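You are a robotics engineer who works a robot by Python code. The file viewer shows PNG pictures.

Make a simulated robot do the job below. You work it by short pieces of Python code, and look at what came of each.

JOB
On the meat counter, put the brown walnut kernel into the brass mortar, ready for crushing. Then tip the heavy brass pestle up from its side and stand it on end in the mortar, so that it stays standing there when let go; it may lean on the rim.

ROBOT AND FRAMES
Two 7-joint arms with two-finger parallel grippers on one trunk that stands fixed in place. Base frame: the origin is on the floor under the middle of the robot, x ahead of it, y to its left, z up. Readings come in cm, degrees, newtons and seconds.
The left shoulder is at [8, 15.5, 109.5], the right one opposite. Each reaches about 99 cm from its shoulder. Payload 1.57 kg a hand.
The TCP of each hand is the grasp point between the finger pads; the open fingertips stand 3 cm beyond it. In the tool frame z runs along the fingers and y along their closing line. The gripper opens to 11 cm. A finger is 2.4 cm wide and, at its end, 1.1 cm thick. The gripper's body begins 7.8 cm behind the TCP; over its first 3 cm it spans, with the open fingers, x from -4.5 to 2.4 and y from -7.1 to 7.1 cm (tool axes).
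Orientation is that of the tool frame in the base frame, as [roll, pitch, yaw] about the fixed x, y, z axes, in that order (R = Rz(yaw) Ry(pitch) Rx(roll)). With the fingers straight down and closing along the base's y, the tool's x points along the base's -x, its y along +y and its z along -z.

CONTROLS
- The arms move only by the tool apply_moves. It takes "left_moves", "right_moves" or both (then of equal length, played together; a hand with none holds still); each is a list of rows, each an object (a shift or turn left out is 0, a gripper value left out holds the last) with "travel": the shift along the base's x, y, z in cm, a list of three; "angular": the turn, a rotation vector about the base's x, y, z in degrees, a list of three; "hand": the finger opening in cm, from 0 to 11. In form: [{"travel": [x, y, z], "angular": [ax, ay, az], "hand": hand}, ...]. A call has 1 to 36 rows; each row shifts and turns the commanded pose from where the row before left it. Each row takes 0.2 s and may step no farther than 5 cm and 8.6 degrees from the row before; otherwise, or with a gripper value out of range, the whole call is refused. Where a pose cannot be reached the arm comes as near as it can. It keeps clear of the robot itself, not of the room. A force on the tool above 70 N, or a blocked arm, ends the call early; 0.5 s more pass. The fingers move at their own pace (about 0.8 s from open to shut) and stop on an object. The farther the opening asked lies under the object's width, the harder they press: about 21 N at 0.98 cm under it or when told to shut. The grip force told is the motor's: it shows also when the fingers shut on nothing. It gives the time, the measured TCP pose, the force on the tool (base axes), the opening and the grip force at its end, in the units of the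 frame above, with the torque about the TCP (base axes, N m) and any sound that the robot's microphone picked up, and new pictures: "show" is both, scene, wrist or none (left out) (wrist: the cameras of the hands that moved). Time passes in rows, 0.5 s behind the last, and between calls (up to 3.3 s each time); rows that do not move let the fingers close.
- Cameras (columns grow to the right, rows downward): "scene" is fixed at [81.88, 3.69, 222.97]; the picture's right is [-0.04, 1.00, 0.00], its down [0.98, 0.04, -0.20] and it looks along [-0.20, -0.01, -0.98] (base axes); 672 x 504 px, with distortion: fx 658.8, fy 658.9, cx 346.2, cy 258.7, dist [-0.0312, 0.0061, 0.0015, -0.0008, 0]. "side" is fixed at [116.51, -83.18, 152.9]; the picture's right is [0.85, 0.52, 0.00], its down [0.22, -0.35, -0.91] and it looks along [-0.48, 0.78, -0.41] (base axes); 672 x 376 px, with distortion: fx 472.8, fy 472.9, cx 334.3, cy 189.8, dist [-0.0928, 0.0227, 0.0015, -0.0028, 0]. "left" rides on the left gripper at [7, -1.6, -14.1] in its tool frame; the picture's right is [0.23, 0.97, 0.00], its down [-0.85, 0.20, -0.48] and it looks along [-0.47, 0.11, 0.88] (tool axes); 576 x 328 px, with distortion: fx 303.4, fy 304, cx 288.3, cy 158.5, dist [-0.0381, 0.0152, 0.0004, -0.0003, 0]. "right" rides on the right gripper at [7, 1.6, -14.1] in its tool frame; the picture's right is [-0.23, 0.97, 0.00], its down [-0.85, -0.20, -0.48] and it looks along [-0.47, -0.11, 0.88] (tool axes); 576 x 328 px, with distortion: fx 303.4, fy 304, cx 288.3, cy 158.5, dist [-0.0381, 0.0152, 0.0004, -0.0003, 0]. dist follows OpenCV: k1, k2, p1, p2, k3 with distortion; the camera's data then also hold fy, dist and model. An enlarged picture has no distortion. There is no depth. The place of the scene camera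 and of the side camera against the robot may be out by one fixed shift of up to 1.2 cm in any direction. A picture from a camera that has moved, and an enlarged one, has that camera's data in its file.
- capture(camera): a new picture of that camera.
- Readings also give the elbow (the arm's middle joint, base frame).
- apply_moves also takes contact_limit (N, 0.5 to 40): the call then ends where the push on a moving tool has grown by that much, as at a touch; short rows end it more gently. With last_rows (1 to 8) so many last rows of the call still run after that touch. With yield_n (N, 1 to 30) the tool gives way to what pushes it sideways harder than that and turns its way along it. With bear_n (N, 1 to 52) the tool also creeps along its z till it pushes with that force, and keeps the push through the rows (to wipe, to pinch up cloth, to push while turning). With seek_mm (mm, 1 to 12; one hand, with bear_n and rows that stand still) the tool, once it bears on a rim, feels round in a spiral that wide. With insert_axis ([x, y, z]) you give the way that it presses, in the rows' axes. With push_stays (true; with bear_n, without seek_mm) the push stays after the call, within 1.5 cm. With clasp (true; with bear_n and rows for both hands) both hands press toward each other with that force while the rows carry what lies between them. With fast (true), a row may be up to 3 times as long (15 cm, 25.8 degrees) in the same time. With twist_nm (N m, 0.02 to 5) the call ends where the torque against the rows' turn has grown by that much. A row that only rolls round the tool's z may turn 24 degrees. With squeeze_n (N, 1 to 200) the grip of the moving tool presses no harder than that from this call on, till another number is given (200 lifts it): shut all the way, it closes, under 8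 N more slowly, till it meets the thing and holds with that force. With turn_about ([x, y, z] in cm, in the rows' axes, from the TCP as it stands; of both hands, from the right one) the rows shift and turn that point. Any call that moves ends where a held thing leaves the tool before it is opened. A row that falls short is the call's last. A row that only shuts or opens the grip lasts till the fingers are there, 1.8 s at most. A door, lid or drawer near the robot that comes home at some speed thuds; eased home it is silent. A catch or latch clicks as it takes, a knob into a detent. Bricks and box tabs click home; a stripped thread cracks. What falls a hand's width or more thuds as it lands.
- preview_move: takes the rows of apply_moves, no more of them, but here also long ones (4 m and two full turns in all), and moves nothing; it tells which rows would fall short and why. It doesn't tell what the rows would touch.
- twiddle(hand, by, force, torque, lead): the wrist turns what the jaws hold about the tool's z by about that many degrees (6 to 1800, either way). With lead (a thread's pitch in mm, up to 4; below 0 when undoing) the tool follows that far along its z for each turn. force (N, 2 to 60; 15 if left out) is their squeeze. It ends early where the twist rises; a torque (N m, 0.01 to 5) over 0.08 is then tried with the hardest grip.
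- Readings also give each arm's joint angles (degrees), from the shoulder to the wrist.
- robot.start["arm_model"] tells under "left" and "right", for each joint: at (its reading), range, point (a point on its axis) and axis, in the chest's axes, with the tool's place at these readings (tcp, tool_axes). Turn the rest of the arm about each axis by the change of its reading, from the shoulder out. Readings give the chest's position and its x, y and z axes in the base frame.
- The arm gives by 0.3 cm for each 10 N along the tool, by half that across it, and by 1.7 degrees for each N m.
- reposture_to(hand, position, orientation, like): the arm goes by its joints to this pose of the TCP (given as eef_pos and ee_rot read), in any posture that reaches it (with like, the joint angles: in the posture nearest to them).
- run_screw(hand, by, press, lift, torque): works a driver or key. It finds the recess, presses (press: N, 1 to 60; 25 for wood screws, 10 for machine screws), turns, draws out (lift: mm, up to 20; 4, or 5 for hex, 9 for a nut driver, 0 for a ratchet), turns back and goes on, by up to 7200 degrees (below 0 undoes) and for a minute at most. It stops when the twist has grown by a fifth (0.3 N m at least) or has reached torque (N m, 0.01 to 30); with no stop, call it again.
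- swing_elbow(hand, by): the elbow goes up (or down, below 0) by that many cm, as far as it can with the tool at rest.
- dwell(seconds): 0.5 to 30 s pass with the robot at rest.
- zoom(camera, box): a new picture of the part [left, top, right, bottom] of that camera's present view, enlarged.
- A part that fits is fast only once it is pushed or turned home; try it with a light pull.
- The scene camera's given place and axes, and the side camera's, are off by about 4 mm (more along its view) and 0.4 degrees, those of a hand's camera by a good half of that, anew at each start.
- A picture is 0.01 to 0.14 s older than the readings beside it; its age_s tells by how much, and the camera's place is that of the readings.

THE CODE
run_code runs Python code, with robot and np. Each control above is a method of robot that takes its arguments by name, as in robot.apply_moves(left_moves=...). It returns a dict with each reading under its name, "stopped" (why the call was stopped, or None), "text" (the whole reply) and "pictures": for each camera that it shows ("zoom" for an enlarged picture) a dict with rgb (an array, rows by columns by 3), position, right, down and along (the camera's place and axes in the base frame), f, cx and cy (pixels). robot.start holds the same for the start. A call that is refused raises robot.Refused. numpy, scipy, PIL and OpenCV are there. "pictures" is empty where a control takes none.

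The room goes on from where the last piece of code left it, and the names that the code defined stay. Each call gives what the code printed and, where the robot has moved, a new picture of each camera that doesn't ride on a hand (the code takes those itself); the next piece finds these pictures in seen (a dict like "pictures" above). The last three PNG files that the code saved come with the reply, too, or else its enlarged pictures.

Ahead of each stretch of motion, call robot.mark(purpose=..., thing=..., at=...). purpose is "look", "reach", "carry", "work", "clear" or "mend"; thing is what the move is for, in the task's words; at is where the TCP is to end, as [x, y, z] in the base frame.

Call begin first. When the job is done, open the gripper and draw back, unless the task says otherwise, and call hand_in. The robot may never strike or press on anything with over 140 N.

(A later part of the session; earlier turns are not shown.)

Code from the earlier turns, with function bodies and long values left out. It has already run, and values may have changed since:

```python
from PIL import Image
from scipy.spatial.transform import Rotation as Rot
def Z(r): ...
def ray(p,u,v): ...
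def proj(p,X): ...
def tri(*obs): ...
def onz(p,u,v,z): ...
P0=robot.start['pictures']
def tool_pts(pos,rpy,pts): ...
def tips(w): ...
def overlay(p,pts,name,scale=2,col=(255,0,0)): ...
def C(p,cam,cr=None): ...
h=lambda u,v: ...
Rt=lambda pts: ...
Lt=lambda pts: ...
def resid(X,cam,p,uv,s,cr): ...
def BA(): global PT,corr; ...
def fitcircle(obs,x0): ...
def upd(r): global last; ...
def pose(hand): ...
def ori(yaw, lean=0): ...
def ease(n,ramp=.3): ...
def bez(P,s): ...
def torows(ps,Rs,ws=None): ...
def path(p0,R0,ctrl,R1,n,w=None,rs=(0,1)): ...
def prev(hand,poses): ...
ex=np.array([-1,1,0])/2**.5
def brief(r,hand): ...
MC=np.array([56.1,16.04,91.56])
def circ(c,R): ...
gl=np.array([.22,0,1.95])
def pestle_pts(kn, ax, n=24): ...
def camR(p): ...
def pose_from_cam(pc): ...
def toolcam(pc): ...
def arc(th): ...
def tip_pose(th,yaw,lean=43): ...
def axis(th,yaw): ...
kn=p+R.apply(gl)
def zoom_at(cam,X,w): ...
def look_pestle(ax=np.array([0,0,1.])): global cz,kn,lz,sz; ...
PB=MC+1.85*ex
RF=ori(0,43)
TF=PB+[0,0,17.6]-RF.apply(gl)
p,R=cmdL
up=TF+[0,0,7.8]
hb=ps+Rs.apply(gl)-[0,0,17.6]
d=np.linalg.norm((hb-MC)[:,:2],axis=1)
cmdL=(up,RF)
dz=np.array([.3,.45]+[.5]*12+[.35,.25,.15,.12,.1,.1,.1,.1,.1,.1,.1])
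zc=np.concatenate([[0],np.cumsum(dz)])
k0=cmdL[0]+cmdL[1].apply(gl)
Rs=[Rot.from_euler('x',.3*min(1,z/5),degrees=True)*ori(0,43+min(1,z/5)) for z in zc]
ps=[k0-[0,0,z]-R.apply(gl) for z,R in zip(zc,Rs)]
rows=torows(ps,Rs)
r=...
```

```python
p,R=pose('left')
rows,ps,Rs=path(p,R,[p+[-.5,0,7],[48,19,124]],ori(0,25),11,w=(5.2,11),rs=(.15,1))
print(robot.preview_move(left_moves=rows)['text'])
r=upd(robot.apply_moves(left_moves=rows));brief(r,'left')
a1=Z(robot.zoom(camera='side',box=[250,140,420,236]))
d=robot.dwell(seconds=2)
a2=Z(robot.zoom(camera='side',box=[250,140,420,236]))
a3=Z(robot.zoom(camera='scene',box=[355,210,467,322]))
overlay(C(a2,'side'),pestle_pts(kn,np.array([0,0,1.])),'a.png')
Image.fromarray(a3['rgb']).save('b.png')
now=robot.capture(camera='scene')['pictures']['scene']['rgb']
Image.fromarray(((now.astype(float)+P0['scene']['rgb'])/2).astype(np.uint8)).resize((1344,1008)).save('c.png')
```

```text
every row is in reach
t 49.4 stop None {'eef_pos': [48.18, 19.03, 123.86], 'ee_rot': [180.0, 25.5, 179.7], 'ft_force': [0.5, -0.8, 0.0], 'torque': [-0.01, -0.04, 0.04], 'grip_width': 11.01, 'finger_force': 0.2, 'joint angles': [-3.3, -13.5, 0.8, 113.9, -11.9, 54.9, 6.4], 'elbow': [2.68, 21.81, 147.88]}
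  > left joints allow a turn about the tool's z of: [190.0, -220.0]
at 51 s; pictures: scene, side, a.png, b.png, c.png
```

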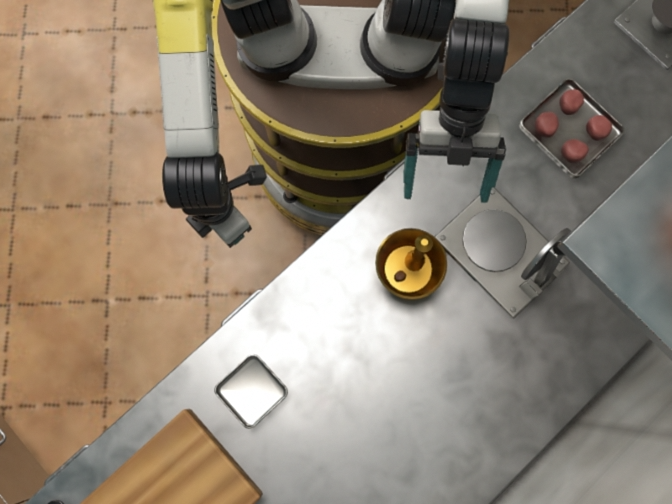

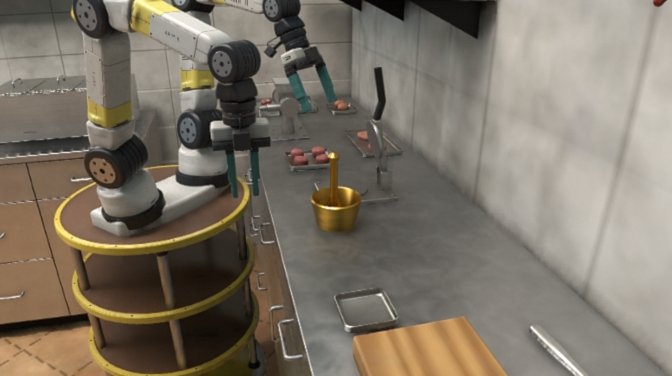

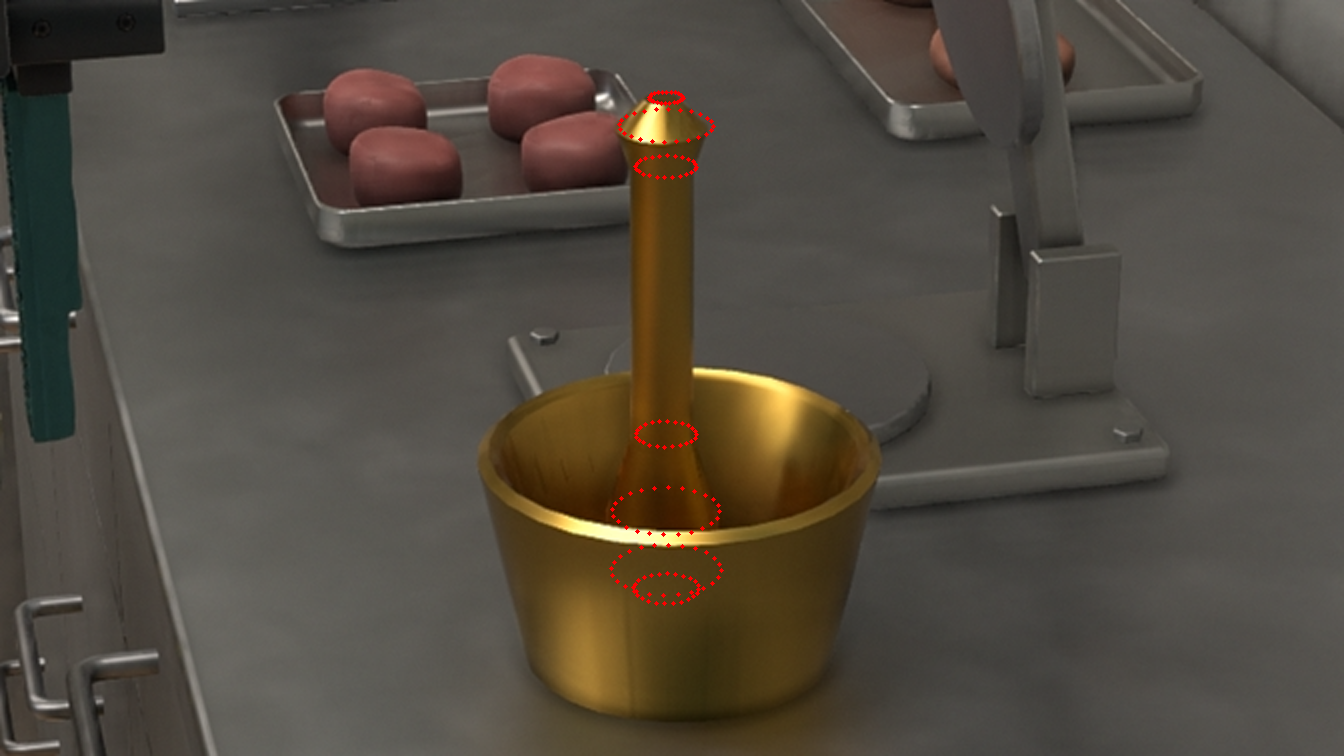

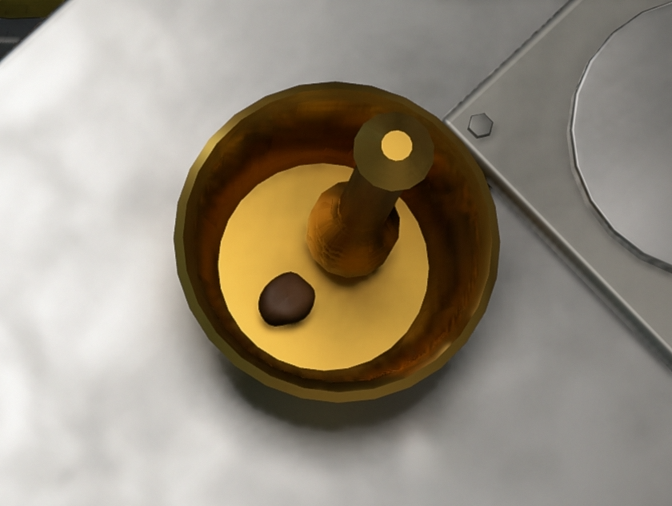

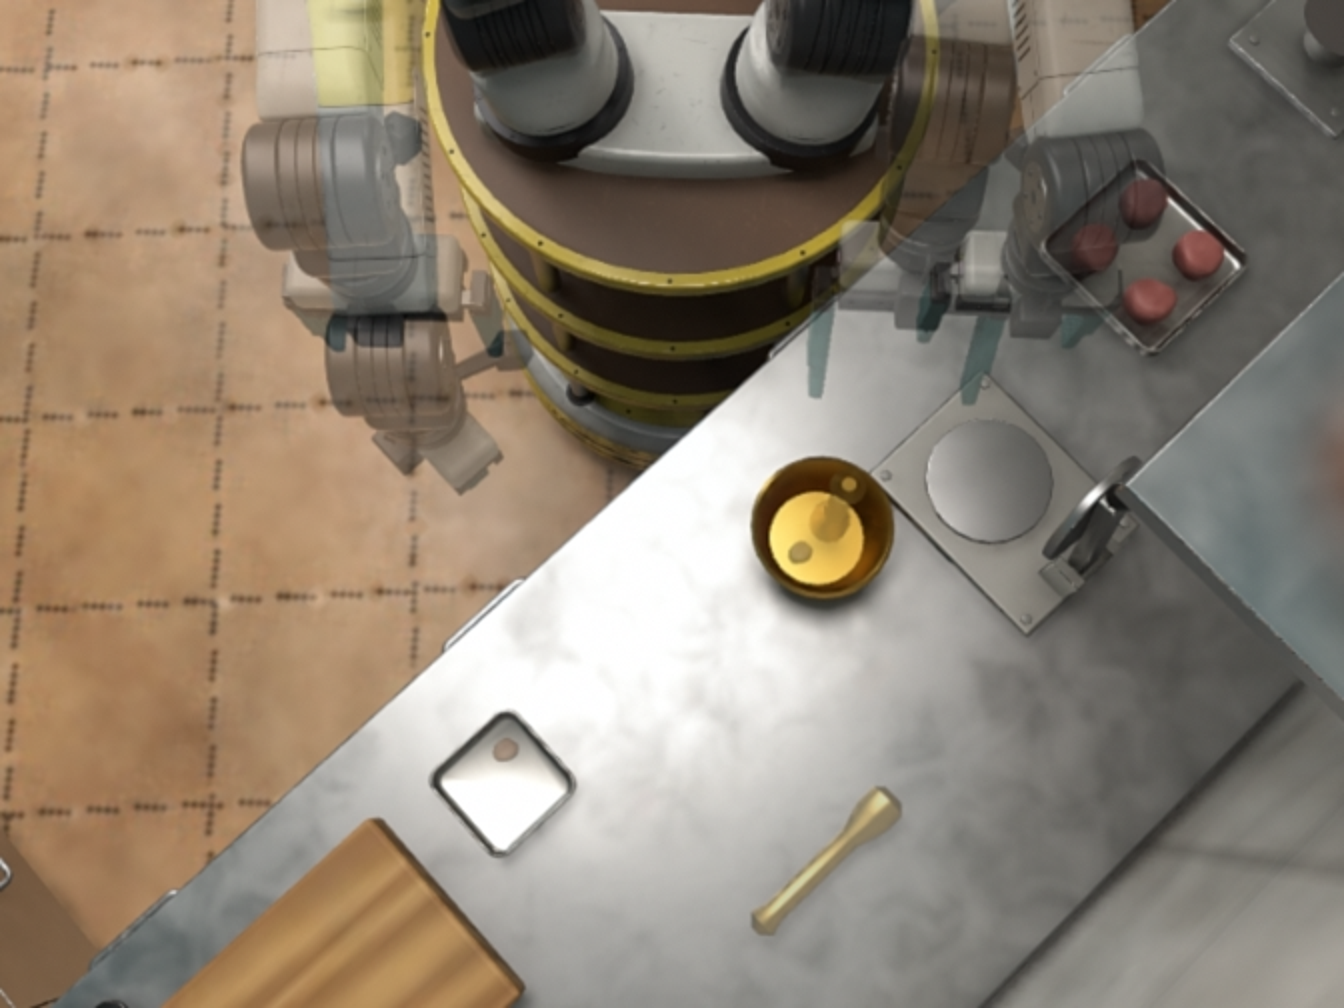

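Request:
hand_in()

```text
Handed in.
```

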